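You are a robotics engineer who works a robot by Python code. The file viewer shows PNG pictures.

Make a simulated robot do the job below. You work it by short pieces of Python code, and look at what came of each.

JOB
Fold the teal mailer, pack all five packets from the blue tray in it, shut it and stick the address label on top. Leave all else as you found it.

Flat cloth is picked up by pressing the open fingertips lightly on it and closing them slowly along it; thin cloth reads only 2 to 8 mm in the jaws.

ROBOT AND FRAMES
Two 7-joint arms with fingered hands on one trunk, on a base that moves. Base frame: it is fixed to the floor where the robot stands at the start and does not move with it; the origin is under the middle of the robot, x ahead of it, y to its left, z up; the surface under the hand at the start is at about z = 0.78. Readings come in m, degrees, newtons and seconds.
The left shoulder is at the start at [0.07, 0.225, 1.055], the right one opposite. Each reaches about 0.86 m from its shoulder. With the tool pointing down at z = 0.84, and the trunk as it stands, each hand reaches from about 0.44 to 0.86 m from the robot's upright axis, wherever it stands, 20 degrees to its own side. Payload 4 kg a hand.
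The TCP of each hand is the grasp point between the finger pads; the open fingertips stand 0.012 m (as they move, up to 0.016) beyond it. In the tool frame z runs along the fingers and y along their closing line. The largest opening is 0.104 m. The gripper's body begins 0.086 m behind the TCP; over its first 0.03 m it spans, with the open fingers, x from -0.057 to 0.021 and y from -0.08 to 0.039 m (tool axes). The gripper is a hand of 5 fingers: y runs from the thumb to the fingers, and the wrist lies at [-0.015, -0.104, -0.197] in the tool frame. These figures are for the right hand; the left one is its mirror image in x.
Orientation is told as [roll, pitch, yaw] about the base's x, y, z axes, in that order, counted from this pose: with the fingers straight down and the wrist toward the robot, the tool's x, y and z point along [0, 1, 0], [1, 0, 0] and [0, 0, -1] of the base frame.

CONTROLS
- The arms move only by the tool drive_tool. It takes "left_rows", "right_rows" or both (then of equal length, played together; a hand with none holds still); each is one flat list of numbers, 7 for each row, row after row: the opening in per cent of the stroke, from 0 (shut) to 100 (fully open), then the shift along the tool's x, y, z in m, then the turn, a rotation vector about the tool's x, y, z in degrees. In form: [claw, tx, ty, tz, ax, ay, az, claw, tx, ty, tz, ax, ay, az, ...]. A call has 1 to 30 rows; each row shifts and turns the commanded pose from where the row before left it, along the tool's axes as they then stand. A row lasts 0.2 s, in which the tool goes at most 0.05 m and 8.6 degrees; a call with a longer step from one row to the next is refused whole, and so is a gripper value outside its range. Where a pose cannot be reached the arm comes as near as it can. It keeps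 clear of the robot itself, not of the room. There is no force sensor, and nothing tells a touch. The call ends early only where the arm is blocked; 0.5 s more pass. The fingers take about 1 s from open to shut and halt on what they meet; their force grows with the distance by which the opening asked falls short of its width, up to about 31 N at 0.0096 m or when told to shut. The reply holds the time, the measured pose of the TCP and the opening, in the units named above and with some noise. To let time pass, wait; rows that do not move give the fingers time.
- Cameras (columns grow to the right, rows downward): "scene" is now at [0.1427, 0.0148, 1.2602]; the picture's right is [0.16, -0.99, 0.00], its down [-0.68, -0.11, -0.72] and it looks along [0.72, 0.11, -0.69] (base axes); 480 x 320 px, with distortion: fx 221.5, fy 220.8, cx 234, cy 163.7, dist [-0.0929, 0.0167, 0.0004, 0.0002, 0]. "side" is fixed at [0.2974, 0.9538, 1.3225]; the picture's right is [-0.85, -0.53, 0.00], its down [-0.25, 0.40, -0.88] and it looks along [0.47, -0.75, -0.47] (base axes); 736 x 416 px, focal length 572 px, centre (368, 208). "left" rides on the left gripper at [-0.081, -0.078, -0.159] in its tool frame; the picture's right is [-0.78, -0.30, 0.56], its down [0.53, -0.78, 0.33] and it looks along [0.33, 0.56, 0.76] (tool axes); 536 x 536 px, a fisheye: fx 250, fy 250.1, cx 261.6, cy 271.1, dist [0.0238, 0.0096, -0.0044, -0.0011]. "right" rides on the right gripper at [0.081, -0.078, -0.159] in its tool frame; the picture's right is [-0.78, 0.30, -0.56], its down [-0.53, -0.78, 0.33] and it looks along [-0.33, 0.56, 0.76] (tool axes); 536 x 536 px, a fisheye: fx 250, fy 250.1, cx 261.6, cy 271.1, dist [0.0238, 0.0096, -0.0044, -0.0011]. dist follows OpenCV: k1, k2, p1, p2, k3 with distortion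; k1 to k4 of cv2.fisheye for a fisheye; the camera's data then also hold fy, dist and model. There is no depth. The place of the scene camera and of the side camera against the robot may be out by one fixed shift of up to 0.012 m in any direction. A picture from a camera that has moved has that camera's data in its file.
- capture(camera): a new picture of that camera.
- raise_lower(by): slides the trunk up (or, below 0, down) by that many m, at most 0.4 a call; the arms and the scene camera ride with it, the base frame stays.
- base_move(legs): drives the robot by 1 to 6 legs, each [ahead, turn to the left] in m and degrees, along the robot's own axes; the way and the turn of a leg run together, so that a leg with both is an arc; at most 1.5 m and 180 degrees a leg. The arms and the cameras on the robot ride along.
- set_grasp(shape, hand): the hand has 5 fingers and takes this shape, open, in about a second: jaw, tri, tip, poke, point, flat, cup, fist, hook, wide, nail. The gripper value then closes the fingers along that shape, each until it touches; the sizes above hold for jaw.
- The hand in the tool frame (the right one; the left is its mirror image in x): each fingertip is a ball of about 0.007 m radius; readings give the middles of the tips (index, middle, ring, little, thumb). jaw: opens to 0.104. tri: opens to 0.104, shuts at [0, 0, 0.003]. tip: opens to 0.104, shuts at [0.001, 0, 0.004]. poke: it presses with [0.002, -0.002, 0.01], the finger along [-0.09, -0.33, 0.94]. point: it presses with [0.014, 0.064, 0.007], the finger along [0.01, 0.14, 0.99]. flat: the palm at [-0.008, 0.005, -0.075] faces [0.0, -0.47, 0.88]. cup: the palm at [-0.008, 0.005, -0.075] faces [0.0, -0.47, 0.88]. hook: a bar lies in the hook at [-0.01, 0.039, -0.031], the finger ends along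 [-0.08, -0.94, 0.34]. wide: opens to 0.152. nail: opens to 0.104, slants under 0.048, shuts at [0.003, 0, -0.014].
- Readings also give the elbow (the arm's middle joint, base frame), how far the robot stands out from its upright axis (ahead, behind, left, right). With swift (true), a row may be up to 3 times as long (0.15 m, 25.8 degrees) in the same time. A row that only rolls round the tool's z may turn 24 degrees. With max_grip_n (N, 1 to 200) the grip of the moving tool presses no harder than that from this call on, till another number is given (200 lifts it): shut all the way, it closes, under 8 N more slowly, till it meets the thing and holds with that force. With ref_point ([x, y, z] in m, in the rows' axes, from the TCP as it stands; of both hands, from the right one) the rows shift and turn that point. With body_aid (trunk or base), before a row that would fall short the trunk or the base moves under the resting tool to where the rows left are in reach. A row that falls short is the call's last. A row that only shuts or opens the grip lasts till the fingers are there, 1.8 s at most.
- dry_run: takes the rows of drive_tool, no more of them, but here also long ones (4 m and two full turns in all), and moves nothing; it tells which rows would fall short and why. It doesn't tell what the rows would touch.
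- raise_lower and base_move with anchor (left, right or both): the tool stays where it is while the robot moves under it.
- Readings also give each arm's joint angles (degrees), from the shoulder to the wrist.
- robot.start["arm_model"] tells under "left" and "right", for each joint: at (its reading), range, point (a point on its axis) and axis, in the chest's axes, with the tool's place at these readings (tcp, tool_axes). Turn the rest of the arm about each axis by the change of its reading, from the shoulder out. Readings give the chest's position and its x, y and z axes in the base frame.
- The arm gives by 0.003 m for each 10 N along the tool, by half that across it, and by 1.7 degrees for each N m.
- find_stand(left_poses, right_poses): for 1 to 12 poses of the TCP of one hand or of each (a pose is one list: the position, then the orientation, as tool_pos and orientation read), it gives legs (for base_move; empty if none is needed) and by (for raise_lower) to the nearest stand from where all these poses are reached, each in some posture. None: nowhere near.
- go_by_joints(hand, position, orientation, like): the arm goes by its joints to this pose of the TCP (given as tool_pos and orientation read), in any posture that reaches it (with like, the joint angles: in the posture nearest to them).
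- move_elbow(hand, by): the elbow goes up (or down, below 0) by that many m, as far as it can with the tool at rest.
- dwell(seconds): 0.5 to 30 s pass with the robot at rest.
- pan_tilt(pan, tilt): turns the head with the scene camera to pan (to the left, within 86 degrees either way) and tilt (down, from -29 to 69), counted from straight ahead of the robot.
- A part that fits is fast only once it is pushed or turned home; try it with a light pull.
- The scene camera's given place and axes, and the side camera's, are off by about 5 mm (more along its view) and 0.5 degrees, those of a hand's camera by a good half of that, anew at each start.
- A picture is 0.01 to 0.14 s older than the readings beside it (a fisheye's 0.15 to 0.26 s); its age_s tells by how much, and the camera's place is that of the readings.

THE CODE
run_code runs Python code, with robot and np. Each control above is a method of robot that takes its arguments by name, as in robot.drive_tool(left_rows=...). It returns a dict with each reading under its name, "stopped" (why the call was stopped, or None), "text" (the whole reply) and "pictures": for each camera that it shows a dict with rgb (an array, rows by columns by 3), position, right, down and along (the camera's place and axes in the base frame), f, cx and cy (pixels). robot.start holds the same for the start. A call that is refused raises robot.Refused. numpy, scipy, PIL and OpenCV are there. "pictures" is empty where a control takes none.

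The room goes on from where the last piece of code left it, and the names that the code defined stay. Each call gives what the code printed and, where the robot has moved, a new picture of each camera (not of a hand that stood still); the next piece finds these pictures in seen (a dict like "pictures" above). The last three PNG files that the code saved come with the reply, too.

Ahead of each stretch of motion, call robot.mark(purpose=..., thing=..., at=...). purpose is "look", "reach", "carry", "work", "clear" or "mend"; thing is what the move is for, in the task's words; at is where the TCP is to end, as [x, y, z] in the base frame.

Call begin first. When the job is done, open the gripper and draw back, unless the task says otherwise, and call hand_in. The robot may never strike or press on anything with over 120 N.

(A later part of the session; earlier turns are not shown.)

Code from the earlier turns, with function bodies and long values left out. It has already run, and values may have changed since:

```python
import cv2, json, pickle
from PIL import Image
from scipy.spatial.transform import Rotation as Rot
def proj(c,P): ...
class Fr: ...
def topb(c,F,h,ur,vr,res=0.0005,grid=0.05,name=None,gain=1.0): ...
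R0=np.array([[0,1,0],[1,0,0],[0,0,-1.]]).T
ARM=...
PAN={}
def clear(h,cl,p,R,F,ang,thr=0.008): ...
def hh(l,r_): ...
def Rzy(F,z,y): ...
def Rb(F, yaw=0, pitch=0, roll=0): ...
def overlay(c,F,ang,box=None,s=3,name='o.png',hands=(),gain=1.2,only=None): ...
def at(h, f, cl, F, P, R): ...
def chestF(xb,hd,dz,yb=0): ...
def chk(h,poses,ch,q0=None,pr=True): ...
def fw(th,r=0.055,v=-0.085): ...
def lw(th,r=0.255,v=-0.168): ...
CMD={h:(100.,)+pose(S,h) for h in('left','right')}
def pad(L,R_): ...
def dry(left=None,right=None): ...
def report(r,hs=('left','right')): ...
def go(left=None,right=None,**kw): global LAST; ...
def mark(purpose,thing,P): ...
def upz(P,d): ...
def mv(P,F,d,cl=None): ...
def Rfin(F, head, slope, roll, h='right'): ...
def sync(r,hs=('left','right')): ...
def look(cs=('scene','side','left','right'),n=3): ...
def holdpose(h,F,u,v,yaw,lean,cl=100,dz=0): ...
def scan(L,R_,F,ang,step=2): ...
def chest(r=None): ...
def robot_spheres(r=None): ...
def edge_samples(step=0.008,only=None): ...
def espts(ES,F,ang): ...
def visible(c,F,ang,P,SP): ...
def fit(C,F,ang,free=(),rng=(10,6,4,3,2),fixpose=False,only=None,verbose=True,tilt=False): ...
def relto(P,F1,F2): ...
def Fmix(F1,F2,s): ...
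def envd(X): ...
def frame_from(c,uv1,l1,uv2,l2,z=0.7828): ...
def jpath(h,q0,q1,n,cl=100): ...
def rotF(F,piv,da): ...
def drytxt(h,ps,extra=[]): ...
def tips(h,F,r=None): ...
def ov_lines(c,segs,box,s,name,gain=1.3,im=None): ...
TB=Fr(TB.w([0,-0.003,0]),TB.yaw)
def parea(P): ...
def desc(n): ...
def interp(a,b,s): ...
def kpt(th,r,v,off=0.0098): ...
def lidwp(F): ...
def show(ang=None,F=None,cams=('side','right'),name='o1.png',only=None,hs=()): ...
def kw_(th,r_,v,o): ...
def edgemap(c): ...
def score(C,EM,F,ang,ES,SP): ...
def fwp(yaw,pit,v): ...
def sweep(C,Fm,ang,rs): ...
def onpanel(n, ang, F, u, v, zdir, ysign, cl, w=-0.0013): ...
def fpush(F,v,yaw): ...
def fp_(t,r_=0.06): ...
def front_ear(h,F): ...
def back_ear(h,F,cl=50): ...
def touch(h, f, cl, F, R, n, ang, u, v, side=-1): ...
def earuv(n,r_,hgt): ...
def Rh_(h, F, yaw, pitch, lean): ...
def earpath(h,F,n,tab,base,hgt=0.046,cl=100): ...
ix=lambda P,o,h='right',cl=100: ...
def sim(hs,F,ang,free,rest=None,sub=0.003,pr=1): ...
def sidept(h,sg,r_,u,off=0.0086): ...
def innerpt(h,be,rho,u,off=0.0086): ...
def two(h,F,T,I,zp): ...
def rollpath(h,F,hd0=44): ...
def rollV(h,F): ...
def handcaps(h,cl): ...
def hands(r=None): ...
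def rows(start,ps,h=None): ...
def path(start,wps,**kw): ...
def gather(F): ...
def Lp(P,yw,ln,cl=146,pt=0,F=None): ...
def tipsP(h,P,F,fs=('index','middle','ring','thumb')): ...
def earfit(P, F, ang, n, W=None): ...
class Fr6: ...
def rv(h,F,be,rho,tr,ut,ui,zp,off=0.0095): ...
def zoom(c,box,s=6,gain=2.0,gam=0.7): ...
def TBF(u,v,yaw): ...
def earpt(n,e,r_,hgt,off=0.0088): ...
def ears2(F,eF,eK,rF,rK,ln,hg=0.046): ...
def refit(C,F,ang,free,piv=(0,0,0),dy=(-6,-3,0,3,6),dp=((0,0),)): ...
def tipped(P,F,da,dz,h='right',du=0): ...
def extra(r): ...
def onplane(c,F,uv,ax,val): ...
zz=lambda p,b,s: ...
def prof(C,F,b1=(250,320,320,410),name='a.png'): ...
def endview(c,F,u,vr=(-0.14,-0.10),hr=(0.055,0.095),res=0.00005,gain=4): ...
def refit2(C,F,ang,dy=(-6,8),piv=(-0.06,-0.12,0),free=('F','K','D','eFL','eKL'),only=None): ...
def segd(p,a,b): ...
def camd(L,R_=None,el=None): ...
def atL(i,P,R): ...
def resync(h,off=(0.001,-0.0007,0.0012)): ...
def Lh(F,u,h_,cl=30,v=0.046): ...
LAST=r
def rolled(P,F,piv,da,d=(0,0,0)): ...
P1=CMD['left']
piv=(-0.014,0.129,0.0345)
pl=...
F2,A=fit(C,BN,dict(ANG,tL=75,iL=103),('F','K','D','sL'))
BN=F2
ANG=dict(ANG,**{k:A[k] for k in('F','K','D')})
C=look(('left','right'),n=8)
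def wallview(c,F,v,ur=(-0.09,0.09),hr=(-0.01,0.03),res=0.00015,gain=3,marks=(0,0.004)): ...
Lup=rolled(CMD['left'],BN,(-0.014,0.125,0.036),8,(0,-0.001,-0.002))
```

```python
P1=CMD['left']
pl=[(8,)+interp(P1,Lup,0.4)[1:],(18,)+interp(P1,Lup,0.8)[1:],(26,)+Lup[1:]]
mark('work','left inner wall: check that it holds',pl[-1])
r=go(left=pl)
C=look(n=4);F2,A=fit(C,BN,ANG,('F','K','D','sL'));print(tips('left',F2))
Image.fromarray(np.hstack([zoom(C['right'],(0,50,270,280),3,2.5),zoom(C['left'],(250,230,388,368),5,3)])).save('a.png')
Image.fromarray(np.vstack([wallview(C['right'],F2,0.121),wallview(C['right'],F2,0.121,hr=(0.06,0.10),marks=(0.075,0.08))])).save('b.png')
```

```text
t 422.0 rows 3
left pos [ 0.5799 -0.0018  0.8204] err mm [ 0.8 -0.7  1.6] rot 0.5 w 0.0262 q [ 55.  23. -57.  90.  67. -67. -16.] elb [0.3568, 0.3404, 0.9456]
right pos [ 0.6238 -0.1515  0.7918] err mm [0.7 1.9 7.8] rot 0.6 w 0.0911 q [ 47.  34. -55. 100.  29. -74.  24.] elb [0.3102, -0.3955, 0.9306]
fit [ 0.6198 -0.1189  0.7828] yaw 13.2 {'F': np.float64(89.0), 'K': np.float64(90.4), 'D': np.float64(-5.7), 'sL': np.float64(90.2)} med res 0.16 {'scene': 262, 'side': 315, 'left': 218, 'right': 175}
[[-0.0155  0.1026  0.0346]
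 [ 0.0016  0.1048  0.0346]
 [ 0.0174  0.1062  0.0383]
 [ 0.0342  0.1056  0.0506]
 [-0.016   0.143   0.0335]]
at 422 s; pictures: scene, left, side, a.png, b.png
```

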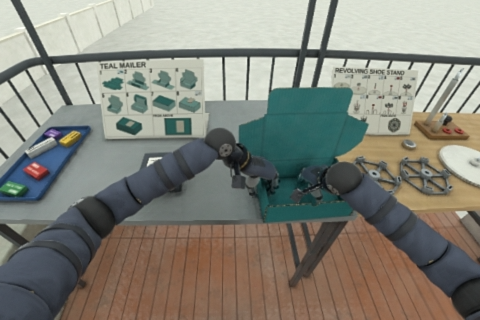

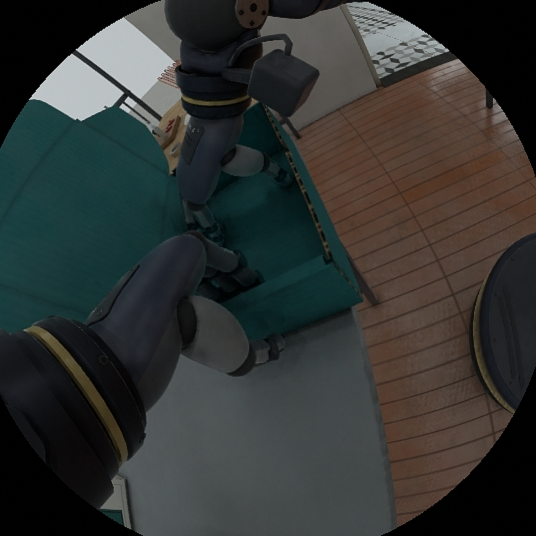

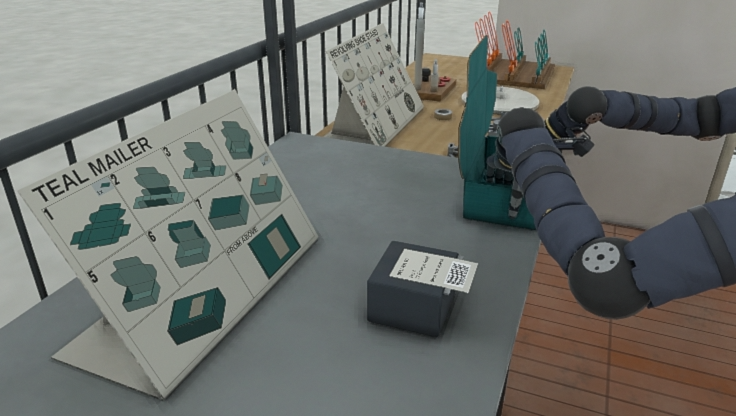

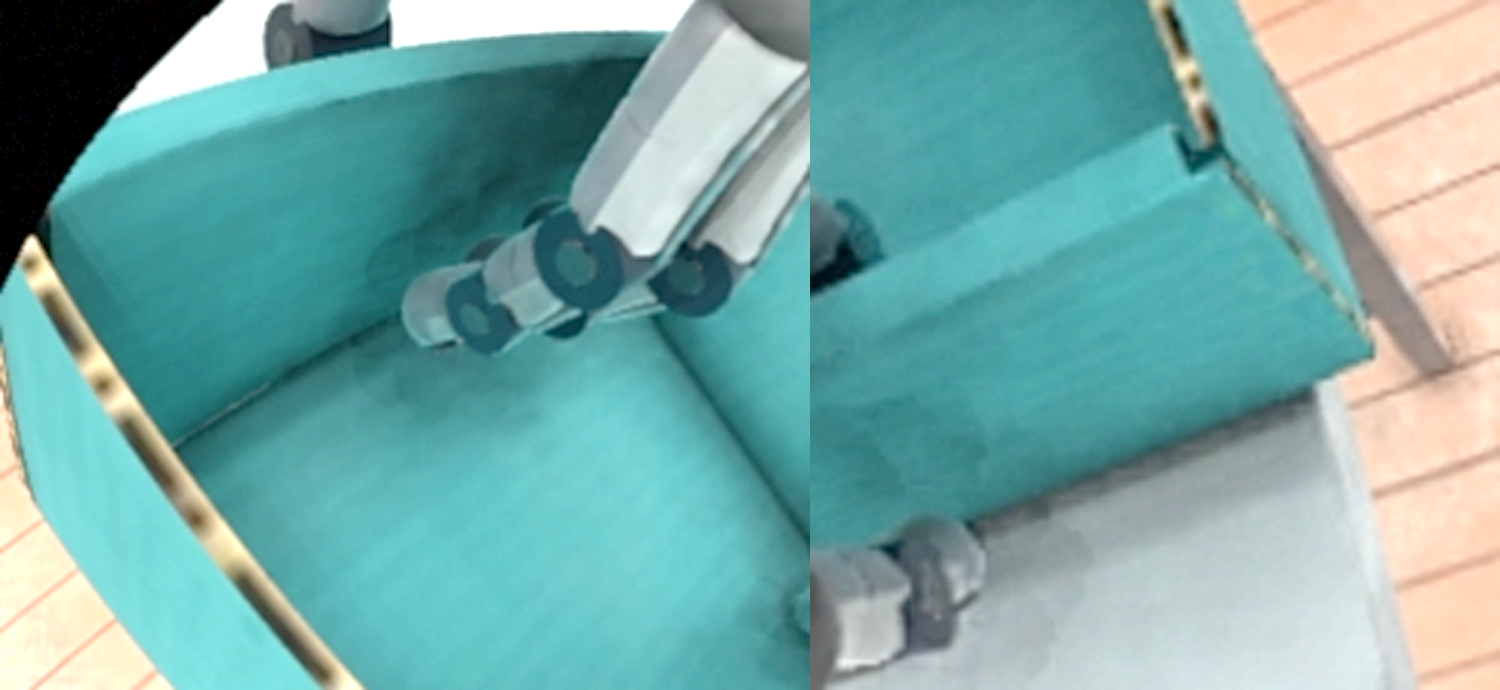

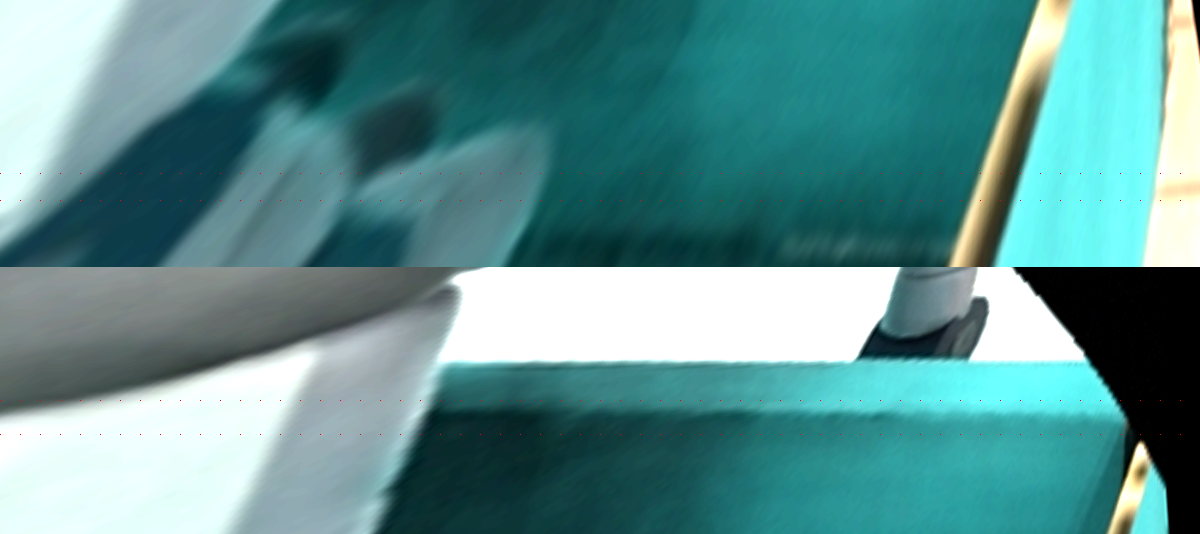

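```python
BN=F2
C=look(('scene',),n=12)
Image.fromarray(zoom(C['scene'],(0,115,110,215),10,1.0,1.0)).save('a.png')
TBs=Fr(np.r_[TB.o[:2],0.780],TB.yaw)
Image.fromarray(topb(C['scene'],TBs,0.015,(-0.05,0.62),(0.45,1.3),res=0.0007,grid=0.05,gain=1.1)).save('b.png')
for nm in('C0','C1','C2'):
    c=globals()[nm];print(nm,{k:np.round(v['position'],3).tolist() for k,v in c.items()})
print(C['scene']['position'])
```

```text
C0 {'scene': [0.149, 0.015, 1.265], 'side': [0.302, 0.954, 1.333], 'left': [0.378, 0.233, 1.191], 'right': [0.53, 0.014, 1.173]}
C1 {'scene': [0.24, 0.015, 1.326], 'side': [0.302, 0.954, 1.333], 'left': [0.469, 0.233, 1.251], 'right': [0.62, 0.016, 1.234]}
C2 {'scene': [0.239, 0.015, 1.325], 'side': [0.302, 0.954, 1.333], 'left': [0.515, 0.011, 0.933], 'right': [0.357, -0.226, 0.828]}
[0.1729 0.0158 1.3247]
at 422 s; pictures: a.png, b.png
```

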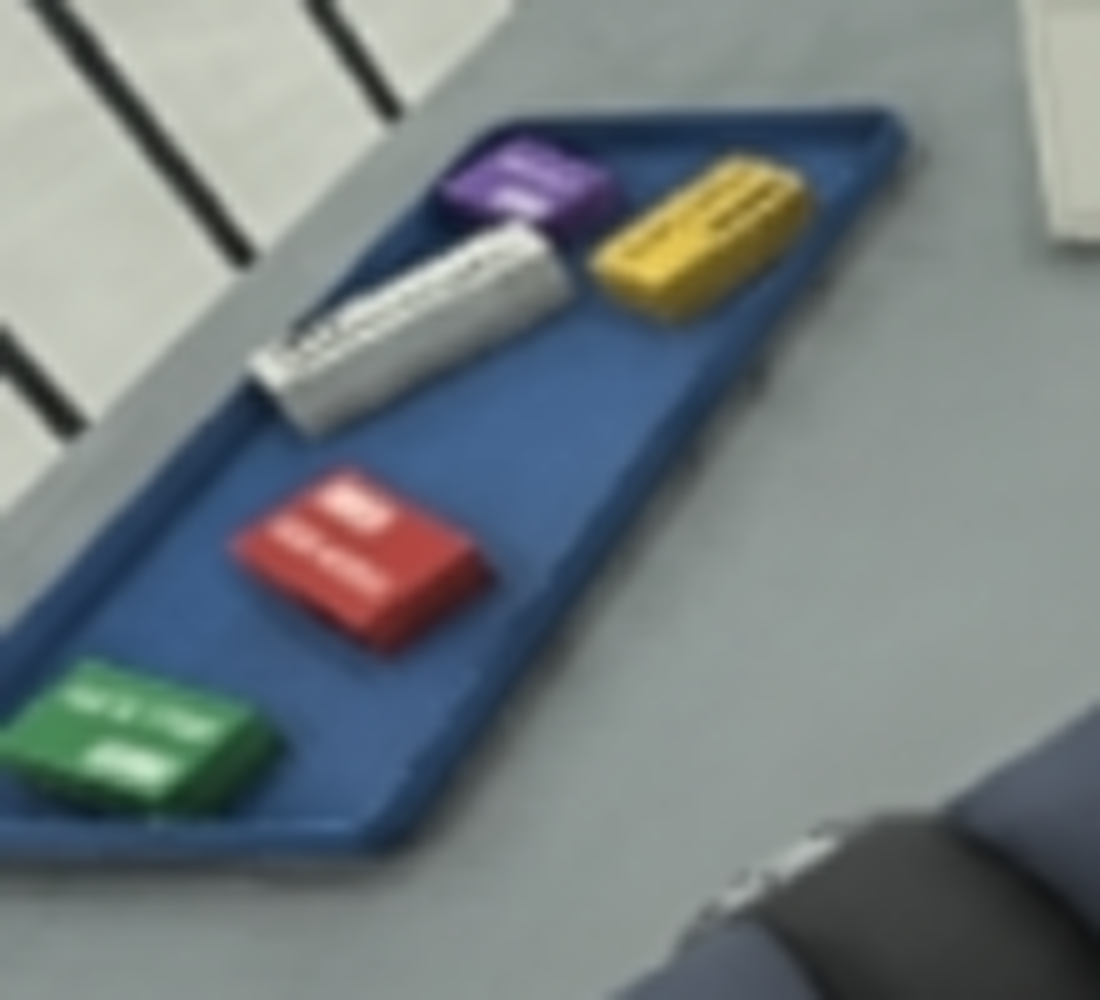

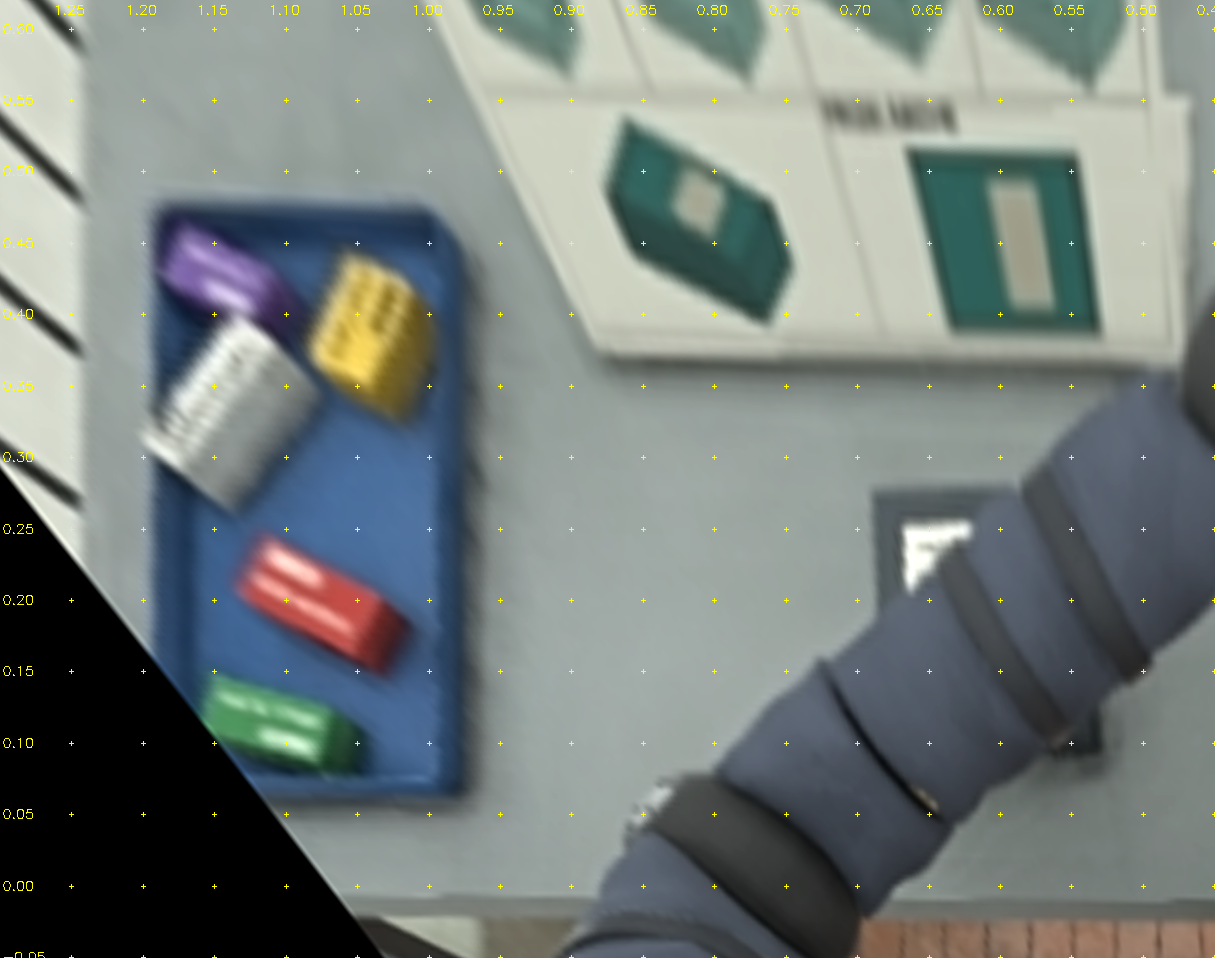

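```python
P1=CMD['left']
w=[upz(P1,0.035),mv(P1,BN,[0,0.002,0.058]),mv(P1,BN,[0,0.018,0.060])]
pl=path(P1,w,v=0.016,w=4)+[mv(P1,BN,[0,0.0185,d]) for d in(0.053,0.048,0.0435,0.0435)]
mark('work','left inner wall: press its top down',pl[-1])
r=go(left=pl)
C=look(('left','right'),n=3);print(tips('left',BN))
Image.fromarray(np.vstack([wallview(C['right'],BN,0.121),wallview(C['right'],BN,0.121,hr=(0.06,0.10),marks=(0.075,0.08))])).save('b.png')
```

```text
t 424.3 rows 9
left pos [0.5771 0.0158 0.8709] err mm [ 2.2 -1.1  8.6] rot 0.9 w 0.028 q [ 58.  26. -54.  94.  71. -72. -14.] elb [0.3617, 0.3525, 0.9638]
right pos [ 0.6232 -0.153   0.7925] err mm [0.1 0.4 8.5] rot 0.2 w 0.0905 q [ 47.  34. -55. 100.  28. -73.  24.] elb [0.3095, -0.3982, 0.9345]
[[-0.0138  0.1191  0.0855]
 [ 0.0026  0.1225  0.0856]
 [ 0.0187  0.1241  0.0891]
 [ 0.0354  0.1236  0.1014]
 [-0.0148  0.1607  0.0838]]
at 424 s; pictures: scene, left, side, b.png
```

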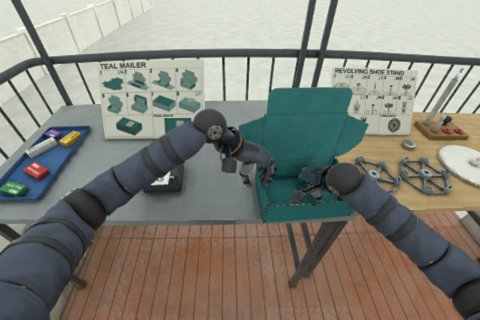

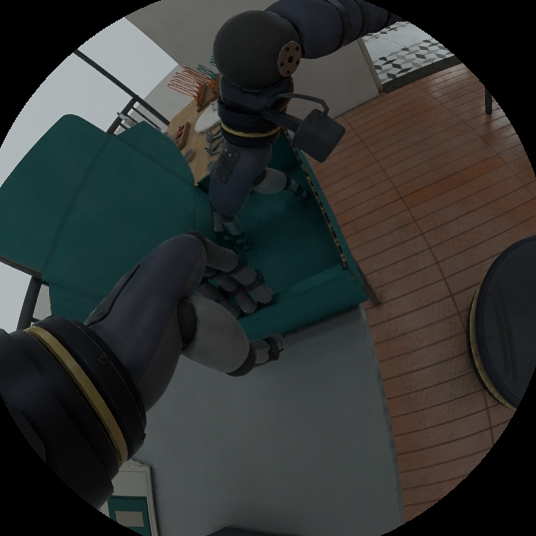

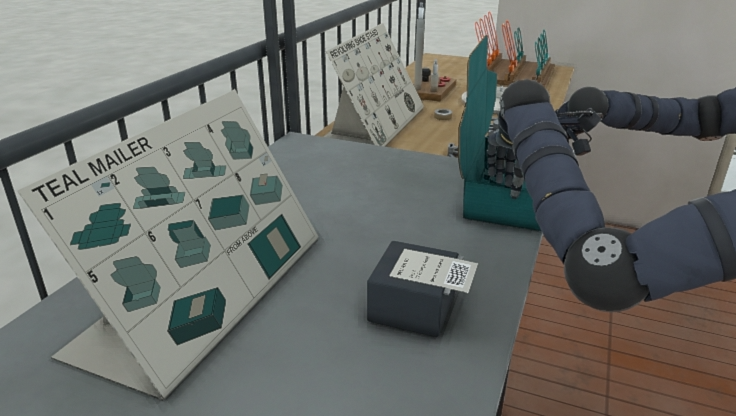

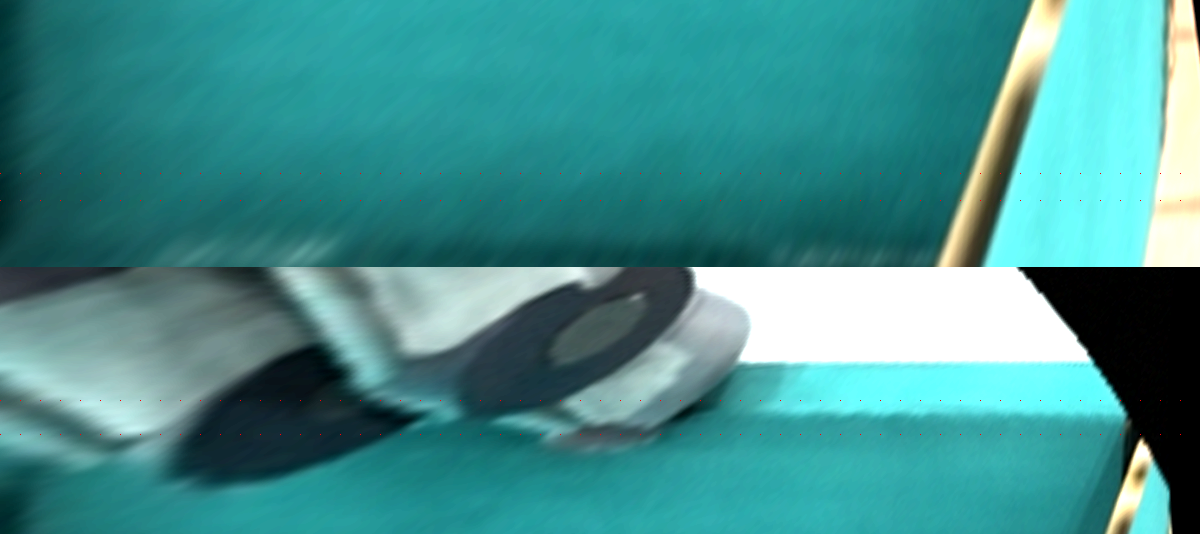

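```python
ANG.update(sL=90,tL=90,iL=90,sR=90,tR=90,iR=90,eFL=90,eKL=90,eFR=90,eKR=90)
P1=CMD['left'];P2=CMD['right']
Lst=(70,np.array([0.43,0.30,1.03]),Rb(TB,5,8,0))
pl=path(P1,[upz(P1,0.035),(45,BN.w([-0.06,0.22,0.16]),interp(P1,Lst,0.35)[2]),Lst],v=0.03,w=7.5)
Rp=lambda F,u,h_: at('right','middle',92,F,(u,0.028,h_),Rb(F,0,10,0))
wr=[upz(P2,0.018),Rp(BN,0.062,0.036)]
pr=[P2]*3+path(P2,wr,v=0.014,w=4)
print(len(pl),len(pr));scan(pl,pr,BN,ANG,2);print(drytxt('left',pl),drytxt('right',pr))
```

```text
16 10
0 [] ['base:thumbT -8', 'table:indexT -6'] indexP-cam 70
2 [] ['base:thumbT -8', 'table:indexT -6'] indexP-cam 74
4 [] [] indexP-cam 87
6 [] [] indexP-cam 108
8 [] [] indexP-cam 125
10 [] [] indexT-cam 157
12 [] [] indexT-cam 212
14 [] [] indexT-cam 274
15 [] [] cam-cam 291
left hand would fall short: row 15 (row 15: joint 4 at its end (1 is at the shoulder); short by 0.019 m and 4.0 degrees; the last pose is in reach with the trunk moved by -0.05 m; with body_aid the robot looks for a place from which the rows are in reach) every row is in reach
at 424 s; pictures: scene, side
```

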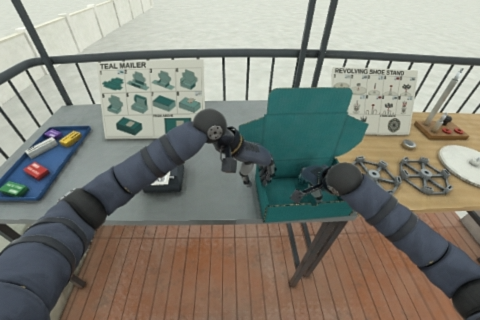

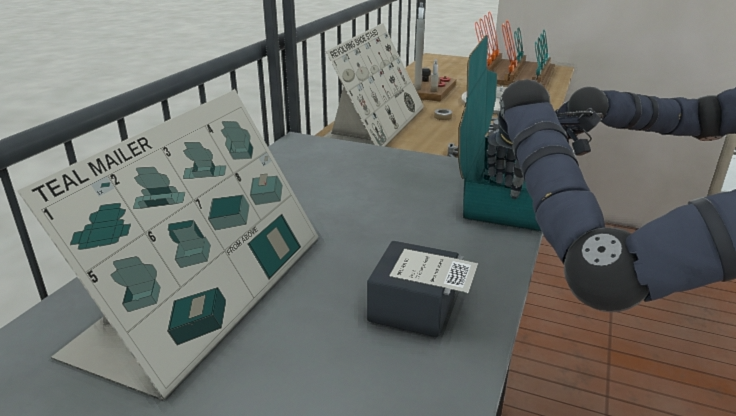

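```python
Lst=(80,np.array([0.49,0.33,0.97]),Rb(TB,5,5,0))
pl=path(P1,[upz(P1,0.035),(45,BN.w([-0.05,0.22,0.15]),interp(P1,Lst,0.35)[2]),Lst],v=0.03,w=7.5)
t=drytxt('left',pl);print(t)
if t.startswith('every'):
    mark('clear','left wall; right hand goes to the back wall',Lst)
    r=go(left=pl,right=pr)
    C=look(n=3);F2,A=fit(C,BN,ANG,('F','K','D'));print(tips('right',F2));show(A,F2,('left','side'),'a.png')
```

```text
every row is in reach
t 428.6 rows 16
left pos [0.4919 0.3283 0.97  ] err mm [ 1.9 -1.7  0. ] rot 0.3 w 0.0832 q [ 47.  73. -32. 133.  54. -92.  62.] elb [0.1871, 0.5368, 1.0535]
right pos [ 0.6199 -0.0806  0.8132] err mm [ 1.8 -1.3 -0. ] rot 0.3 w 0.0933 q [ 42.  27. -50. 104.  20. -74.  42.] elb [0.3104, -0.3608, 0.8998]
fit [ 0.6189 -0.1197  0.7828] yaw 12.8 {'F': np.float64(90.3), 'K': np.float64(88.8), 'D': np.float64(-3.8)} med res 0.14 {'scene': 320, 'side': 257, 'left': 102, 'right': 229}
[[ 0.0632  0.044   0.035 ]
 [ 0.0648  0.0275  0.0356]
 [ 0.0637  0.0095  0.039 ]
 [ 0.0604 -0.0049  0.0568]
 [-0.0445  0.0375  0.0179]]
at 429 s; pictures: scene, right, left, side, a.png
```

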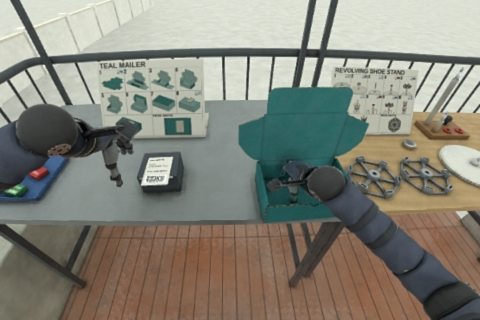

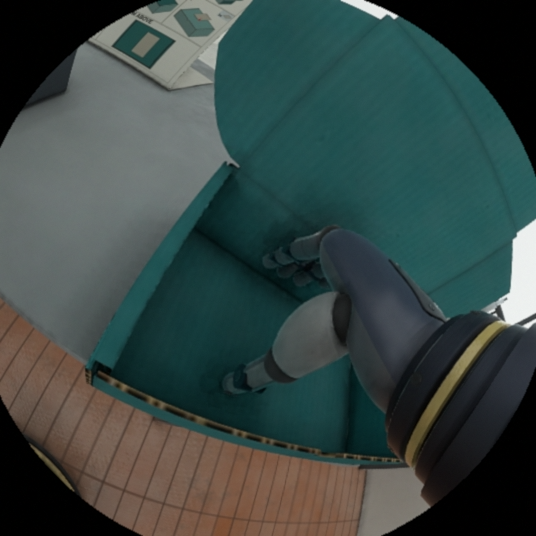

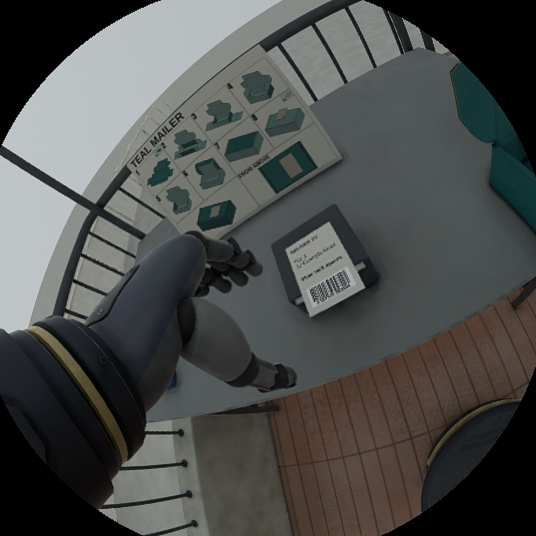

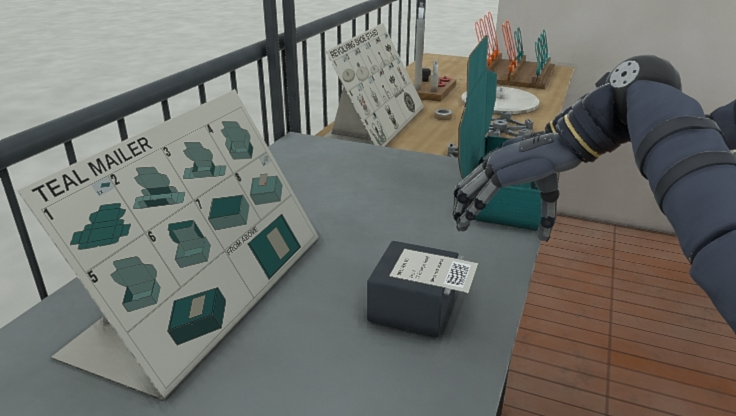

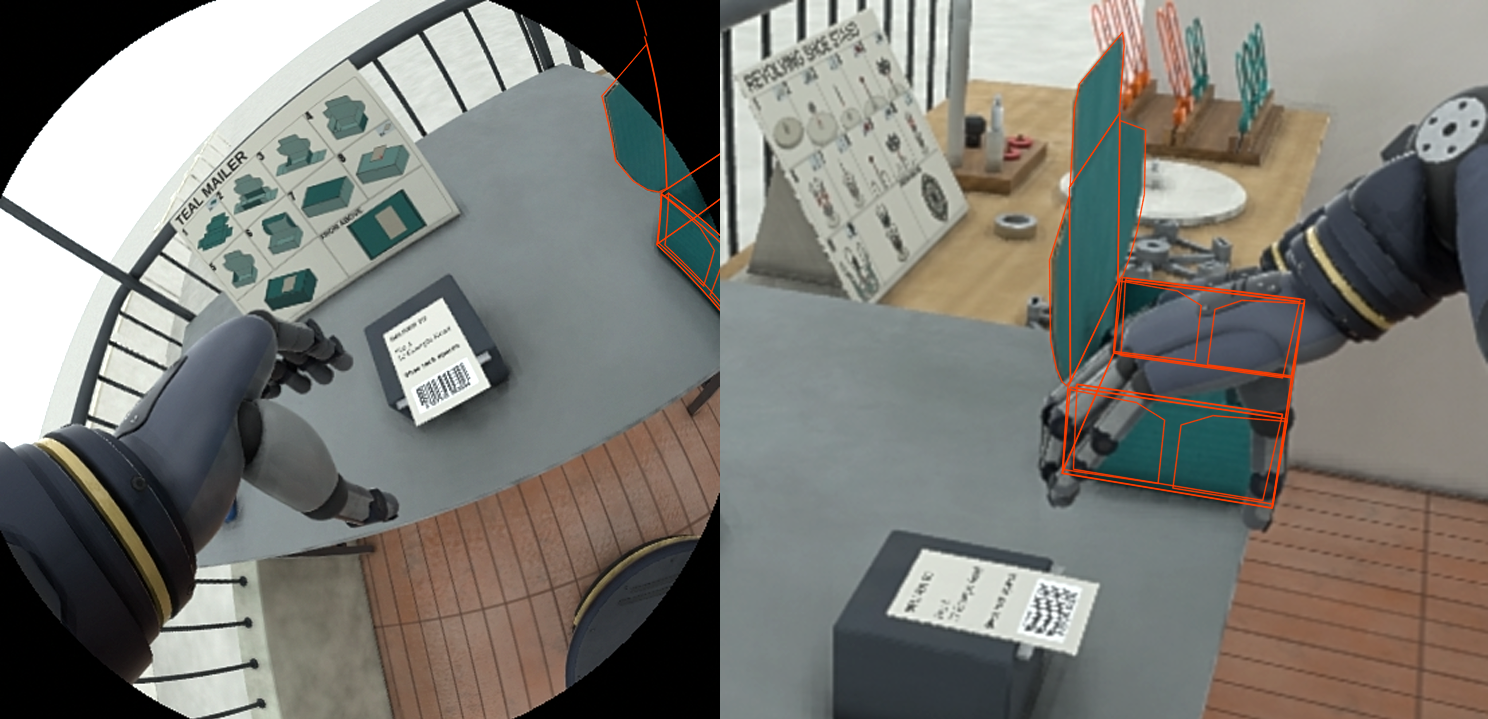

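```python
import inspect
C=look(('scene','side','left','right'))
Image.fromarray(cv2.resize(C['scene']['rgb'],None,fx=2.5,fy=2.5,interpolation=cv2.INTER_CUBIC)).save('a1.png')
Image.fromarray(cv2.resize(C['side']['rgb'],None,fx=1.8,fy=1.8,interpolation=cv2.INTER_CUBIC)).save('a2.png')
Image.fromarray(np.hstack([zoom(C['left'],(0,0,536,536),1.4,1.3,0.8),zoom(C['right'],(0,0,536,536),1.4,1.3,0.8)])).save('a3.png')
print(ANG);print(LAST['text'])
```

```text
{'F': np.float64(89.00537409690047), 'K': np.float64(89.18344118422326), 'D': np.float64(-4.222637903194144), 'fR': np.float64(10.895078661524874), 'T': np.float64(3.3848235914687894), 'eKR': 90, 'eKL': 90, 'fL': np.float64(-0.7274085873683352), 'eFR': 90, 'eFL': 90, 'sR': 90, 'iR': 90, 'tR': 90, 'sL': 90, 'tL': 90, 'iL': 90}
time: 428.6
left_tool_pos: [0.4919, 0.3283, 0.97]
left_orientation: [-0.1, -4.7, 15.7]
left_width: 0.0832
left_shape: jaw
left_fingertips: [[-0.006, 0.0477, 0.0042], [0.011, 0.0481, 0.004], [0.0276, 0.0492, 0.0], [0.0418, 0.0495, -0.0149], [-0.0001, -0.0492, 0.0036]]
left_joint angles: [46.9, 72.6, -31.9, 133.0, 53.5, -92.4, 62.5]
left_elbow: [0.1871, 0.5368, 1.0535]
right_tool_pos: [0.6199, -0.0806, 0.8132]
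right_orientation: [0.0, -9.7, 13.0]
right_width: 0.0933
right_shape: jaw
right_fingertips: [[0.0059, 0.0536, 0.0045], [-0.0106, 0.0553, 0.0042], [-0.0286, 0.0547, 0.0006], [-0.043, 0.0544, -0.0175], [-0.0002, -0.0554, 0.0032]]
right_joint angles: [42.4, 27.0, -50.5, 104.2, 20.0, -73.5, 41.6]
right_elbow: [0.3104, -0.3608, 0.8998]
left joints allow a turn about the tool's z of: [230.0, -100.0]
right joints allow a turn about the tool's z of: [80.0, -200.0]
trunk travel left (down, up): [-0.609, 0.331]
robot x, y, heading: [0.0281, -0.0007, 0.2]
stands out: [0.665, 0.27, 0.613, 0.437]
chest position: [0.0268, -0.0004, 1.1143]
chest axes: [[1.0, 0.0003, -0.0002], [-0.0003, 1.0, 0.0], [0.0002, 0.0, 1.0]]
head pan, tilt: [9.0, 43.6]
at 429 s; pictures: a1.png, a2.png, a3.png
```

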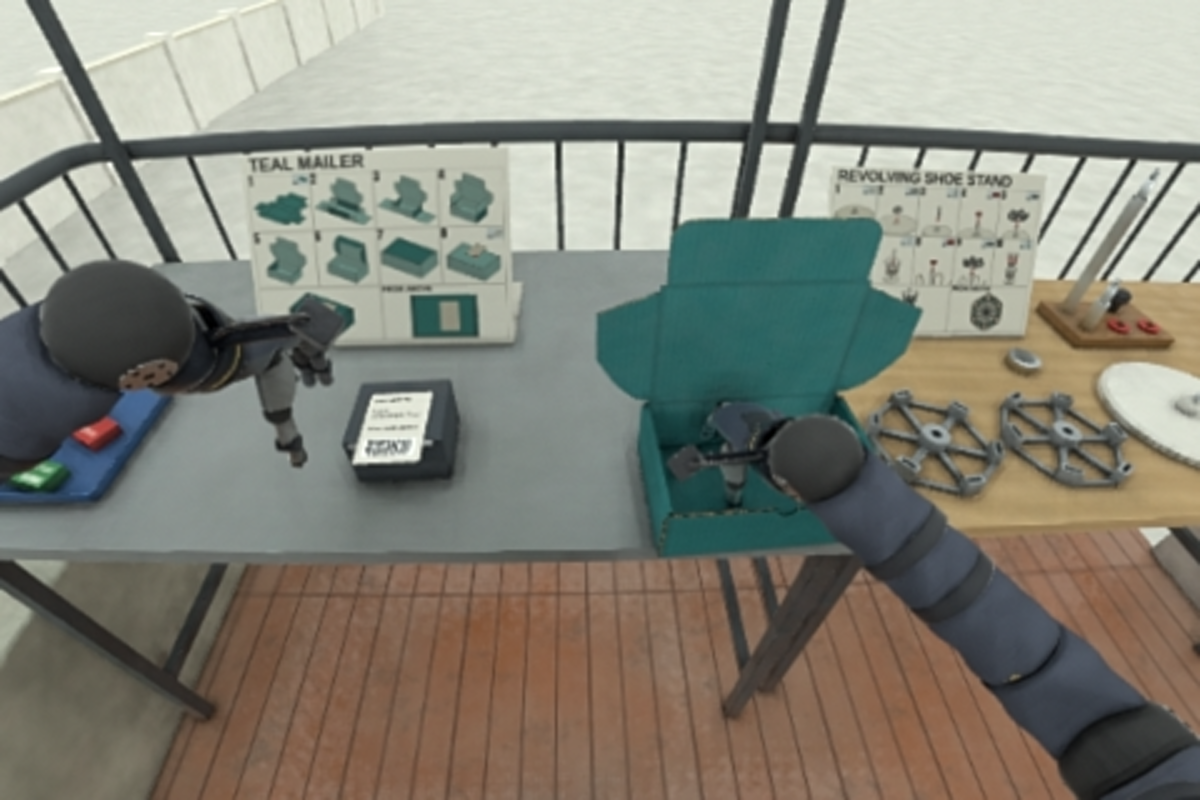

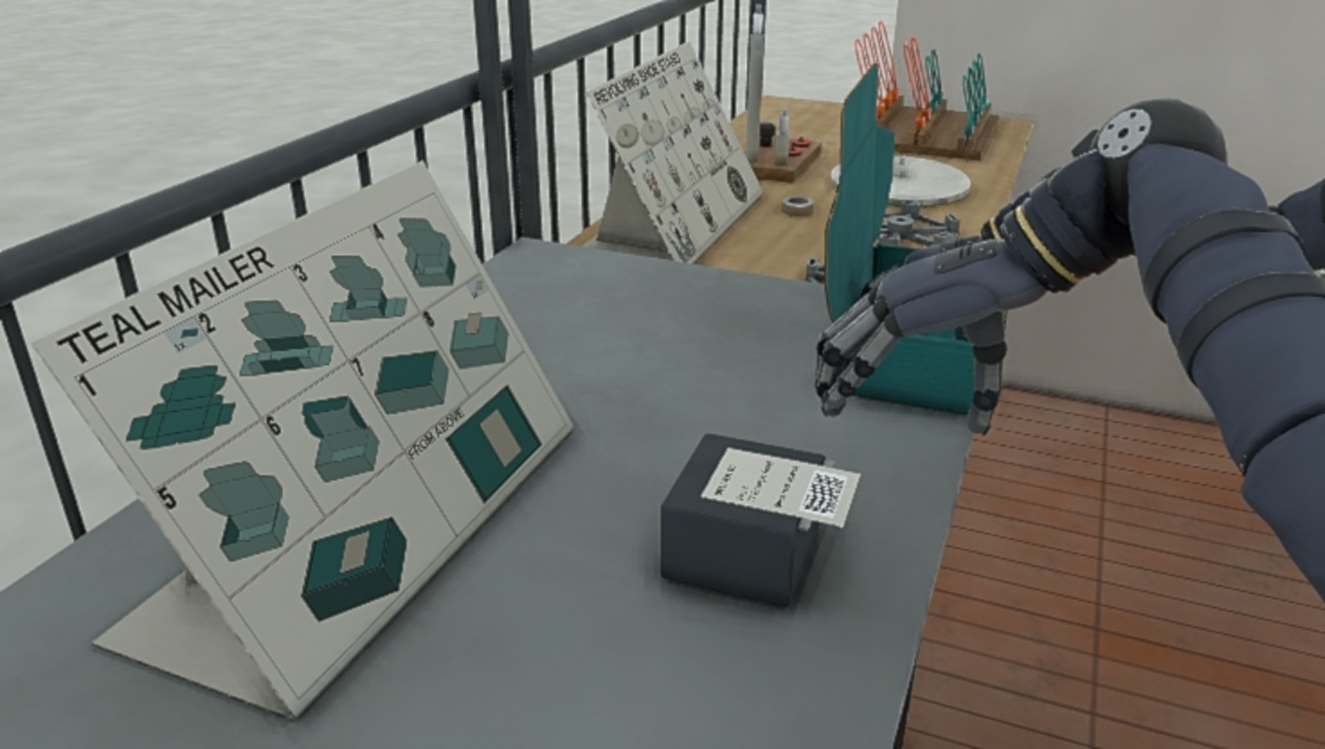

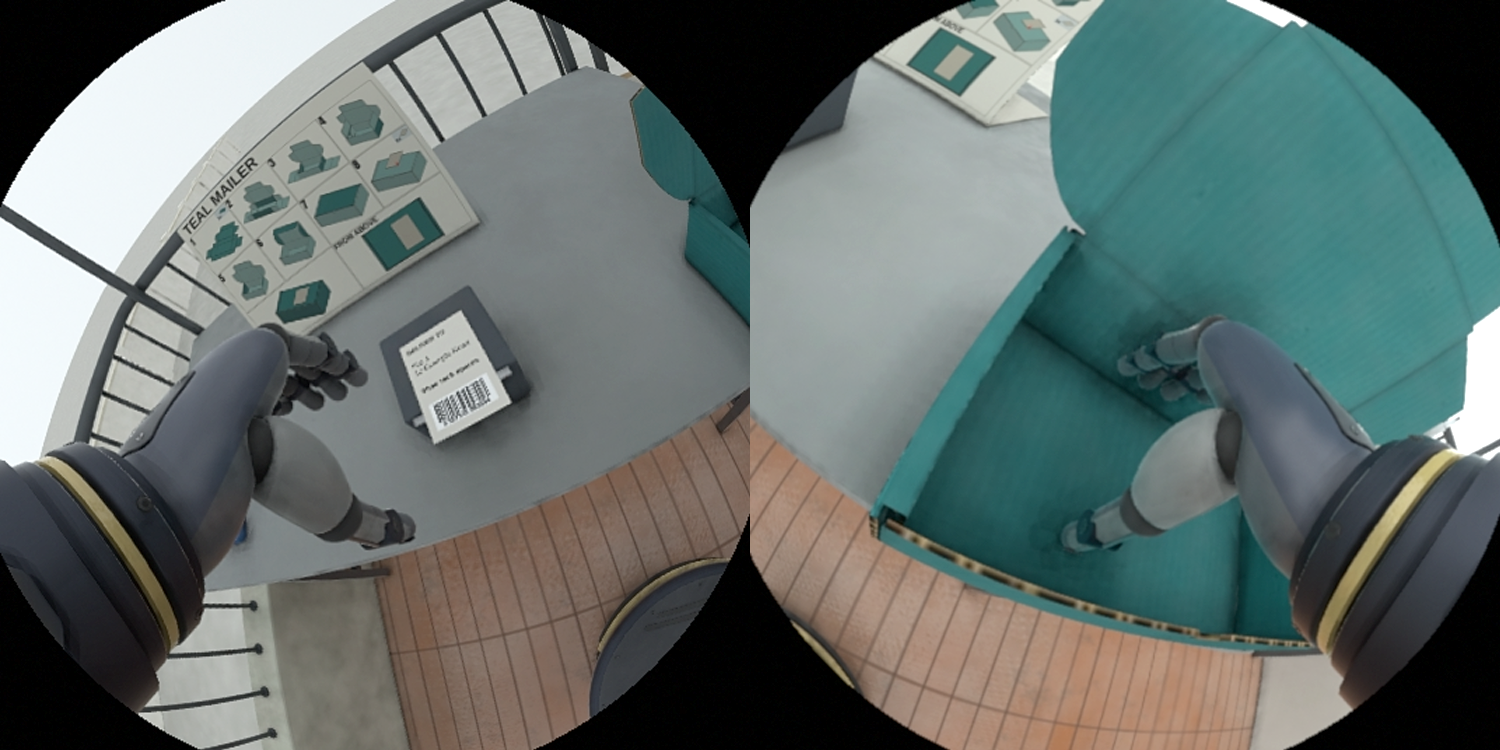

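```python
print(PAN['fL'] if isinstance(PAN,dict) else PAN)
print(PAN['T'])
F2,A2=fit(C,F2,ANG,free=('D','fR','fL','T'))
print(TB.l(F2.o),F2.yaw)
G=TBF(0.155,0.22,10.8)
c0=Rp(F2,0.0745,0.036);c1=Rp(G,0.0745,0.036)
PUSH=path(CMD['right'],[c0+(0.008,),c1+(0.018,)])
print(len(PUSH),drytxt('right',PUSH))
print(clear('right',*c0,F2,ANG,0.02))
print(ARM['left']['rng'])
for h in ('left',):
    for c in handcaps(h,60): print(c)
```

```text
{'par': 'D', 'pt': array([ 0.    ,  0.116 , -0.0013]), 'ax': array([1., 0., 0.]), 'poly': array([[0.162, 0.116],
       [0.314, 0.116],
       [0.288, 0.186],
       [0.226, 0.186],
       [0.195, 0.167],
       [0.175, 0.147],
       [0.164, 0.13 ]])}
{'par': 'D', 'pt': array([ 0.321 ,  0.    , -0.0013]), 'ax': array([ 0., -1.,  0.]), 'poly': array([[ 0.321, -0.113],
       [ 0.38 , -0.113],
       [ 0.394, -0.098],
       [ 0.394,  0.098],
       [ 0.38 ,  0.113],
       [ 0.321,  0.113]])}
fit [ 0.619  -0.1198  0.7828] yaw 12.7 {'D': np.float64(-4.1), 'fR': np.float64(8.3), 'fL': np.float64(-0.9), 'T': np.float64(2.2)} med res 0.15 {'scene': 318, 'side': 259, 'left': 104, 'right': 233}
[0.0733 0.1636 0.0028] 12.668627614564539
8 every row is in reach
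['base:thumbT 12', 'K:ringT 1', 'D:littleM 8', 'table:thumbT 14']
[[ -66.  170.]
 [ -23.  147.]
 [-147.  147.]
 [   2.  144.]
 [-164.  164.]
 [-115.  115.]
 [-172.  172.]]
('indexT', array([-0.006 ,  0.0382,  0.0034]), array([-0.006 ,  0.0418, -0.0124]), 0.0072)
('indexM', array([-0.006 ,  0.0418, -0.0124]), array([-0.009 ,  0.043 , -0.0332]), 0.0085)
('indexP', array([-0.009 ,  0.043 , -0.0332]), array([-0.012,  0.031, -0.076]), 0.01)
('palm', array([-0.012,  0.031, -0.076]), array([ 0.0001, -0.045 , -0.115 ]), 0.014)
('middleT', array([0.011 , 0.0382, 0.004 ]), array([ 0.011 ,  0.0418, -0.0118]), 0.0072)
('middleM', array([ 0.011 ,  0.0418, -0.0118]), array([ 0.0105,  0.043 , -0.0326]), 0.0085)
('middleP', array([ 0.0105,  0.043 , -0.0326]), array([ 0.01 ,  0.031, -0.075]), 0.01)
('palm', array([ 0.01 ,  0.031, -0.075]), array([ 0.0123, -0.045 , -0.115 ]), 0.014)
('ringT', array([0.028 , 0.0392, 0.    ]), array([ 0.028 ,  0.0428, -0.0158]), 0.0072)
('ringM', array([ 0.028 ,  0.0428, -0.0158]), array([ 0.029 ,  0.044 , -0.0366]), 0.0085)
('ringP', array([ 0.029 ,  0.044 , -0.0366]), array([ 0.03 ,  0.026, -0.073]), 0.01)
('palm', array([ 0.03 ,  0.026, -0.073]), array([ 0.0232, -0.045 , -0.115 ]), 0.014)
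('littleT', array([ 0.043 ,  0.0382, -0.0162]), array([ 0.043 ,  0.0418, -0.032 ]), 0.0072)
('littleM', array([ 0.043 ,  0.0418, -0.032 ]), array([ 0.045 ,  0.043 , -0.0528]), 0.0085)
('littleP', array([ 0.045 ,  0.043 , -0.0528]), array([ 0.047,  0.018, -0.076]), 0.01)
('palm', array([ 0.047,  0.018, -0.076]), array([ 0.0326, -0.045 , -0.115 ]), 0.014)
('thumbT', array([-0.    , -0.0389,  0.0024]), array([-0.    , -0.04  , -0.0132]), 0.0072)
('thumbM', array([-0.    , -0.04  , -0.0132]), array([-0.004 , -0.0382, -0.0418]), 0.0095)
('thumbP', array([-0.004 , -0.0382, -0.0418]), array([-0.005, -0.027, -0.08 ]), 0.016)
('cuff', array([ 0.015, -0.062, -0.141]), array([ 0.015, -0.09 , -0.178]), 0.034)
('wrist', array([ 0.015, -0.104, -0.197]), array([ 0.015, -0.104, -0.197]), 0.047)
('cam', array([-0.083, -0.083, -0.166]), array([-0.083, -0.083, -0.166]), 0.024)
('cam', array([-0.075, -0.083, -0.168]), array([-0.   , -0.083, -0.168]), 0.01)
at 429 s; pictures: scene, side
```

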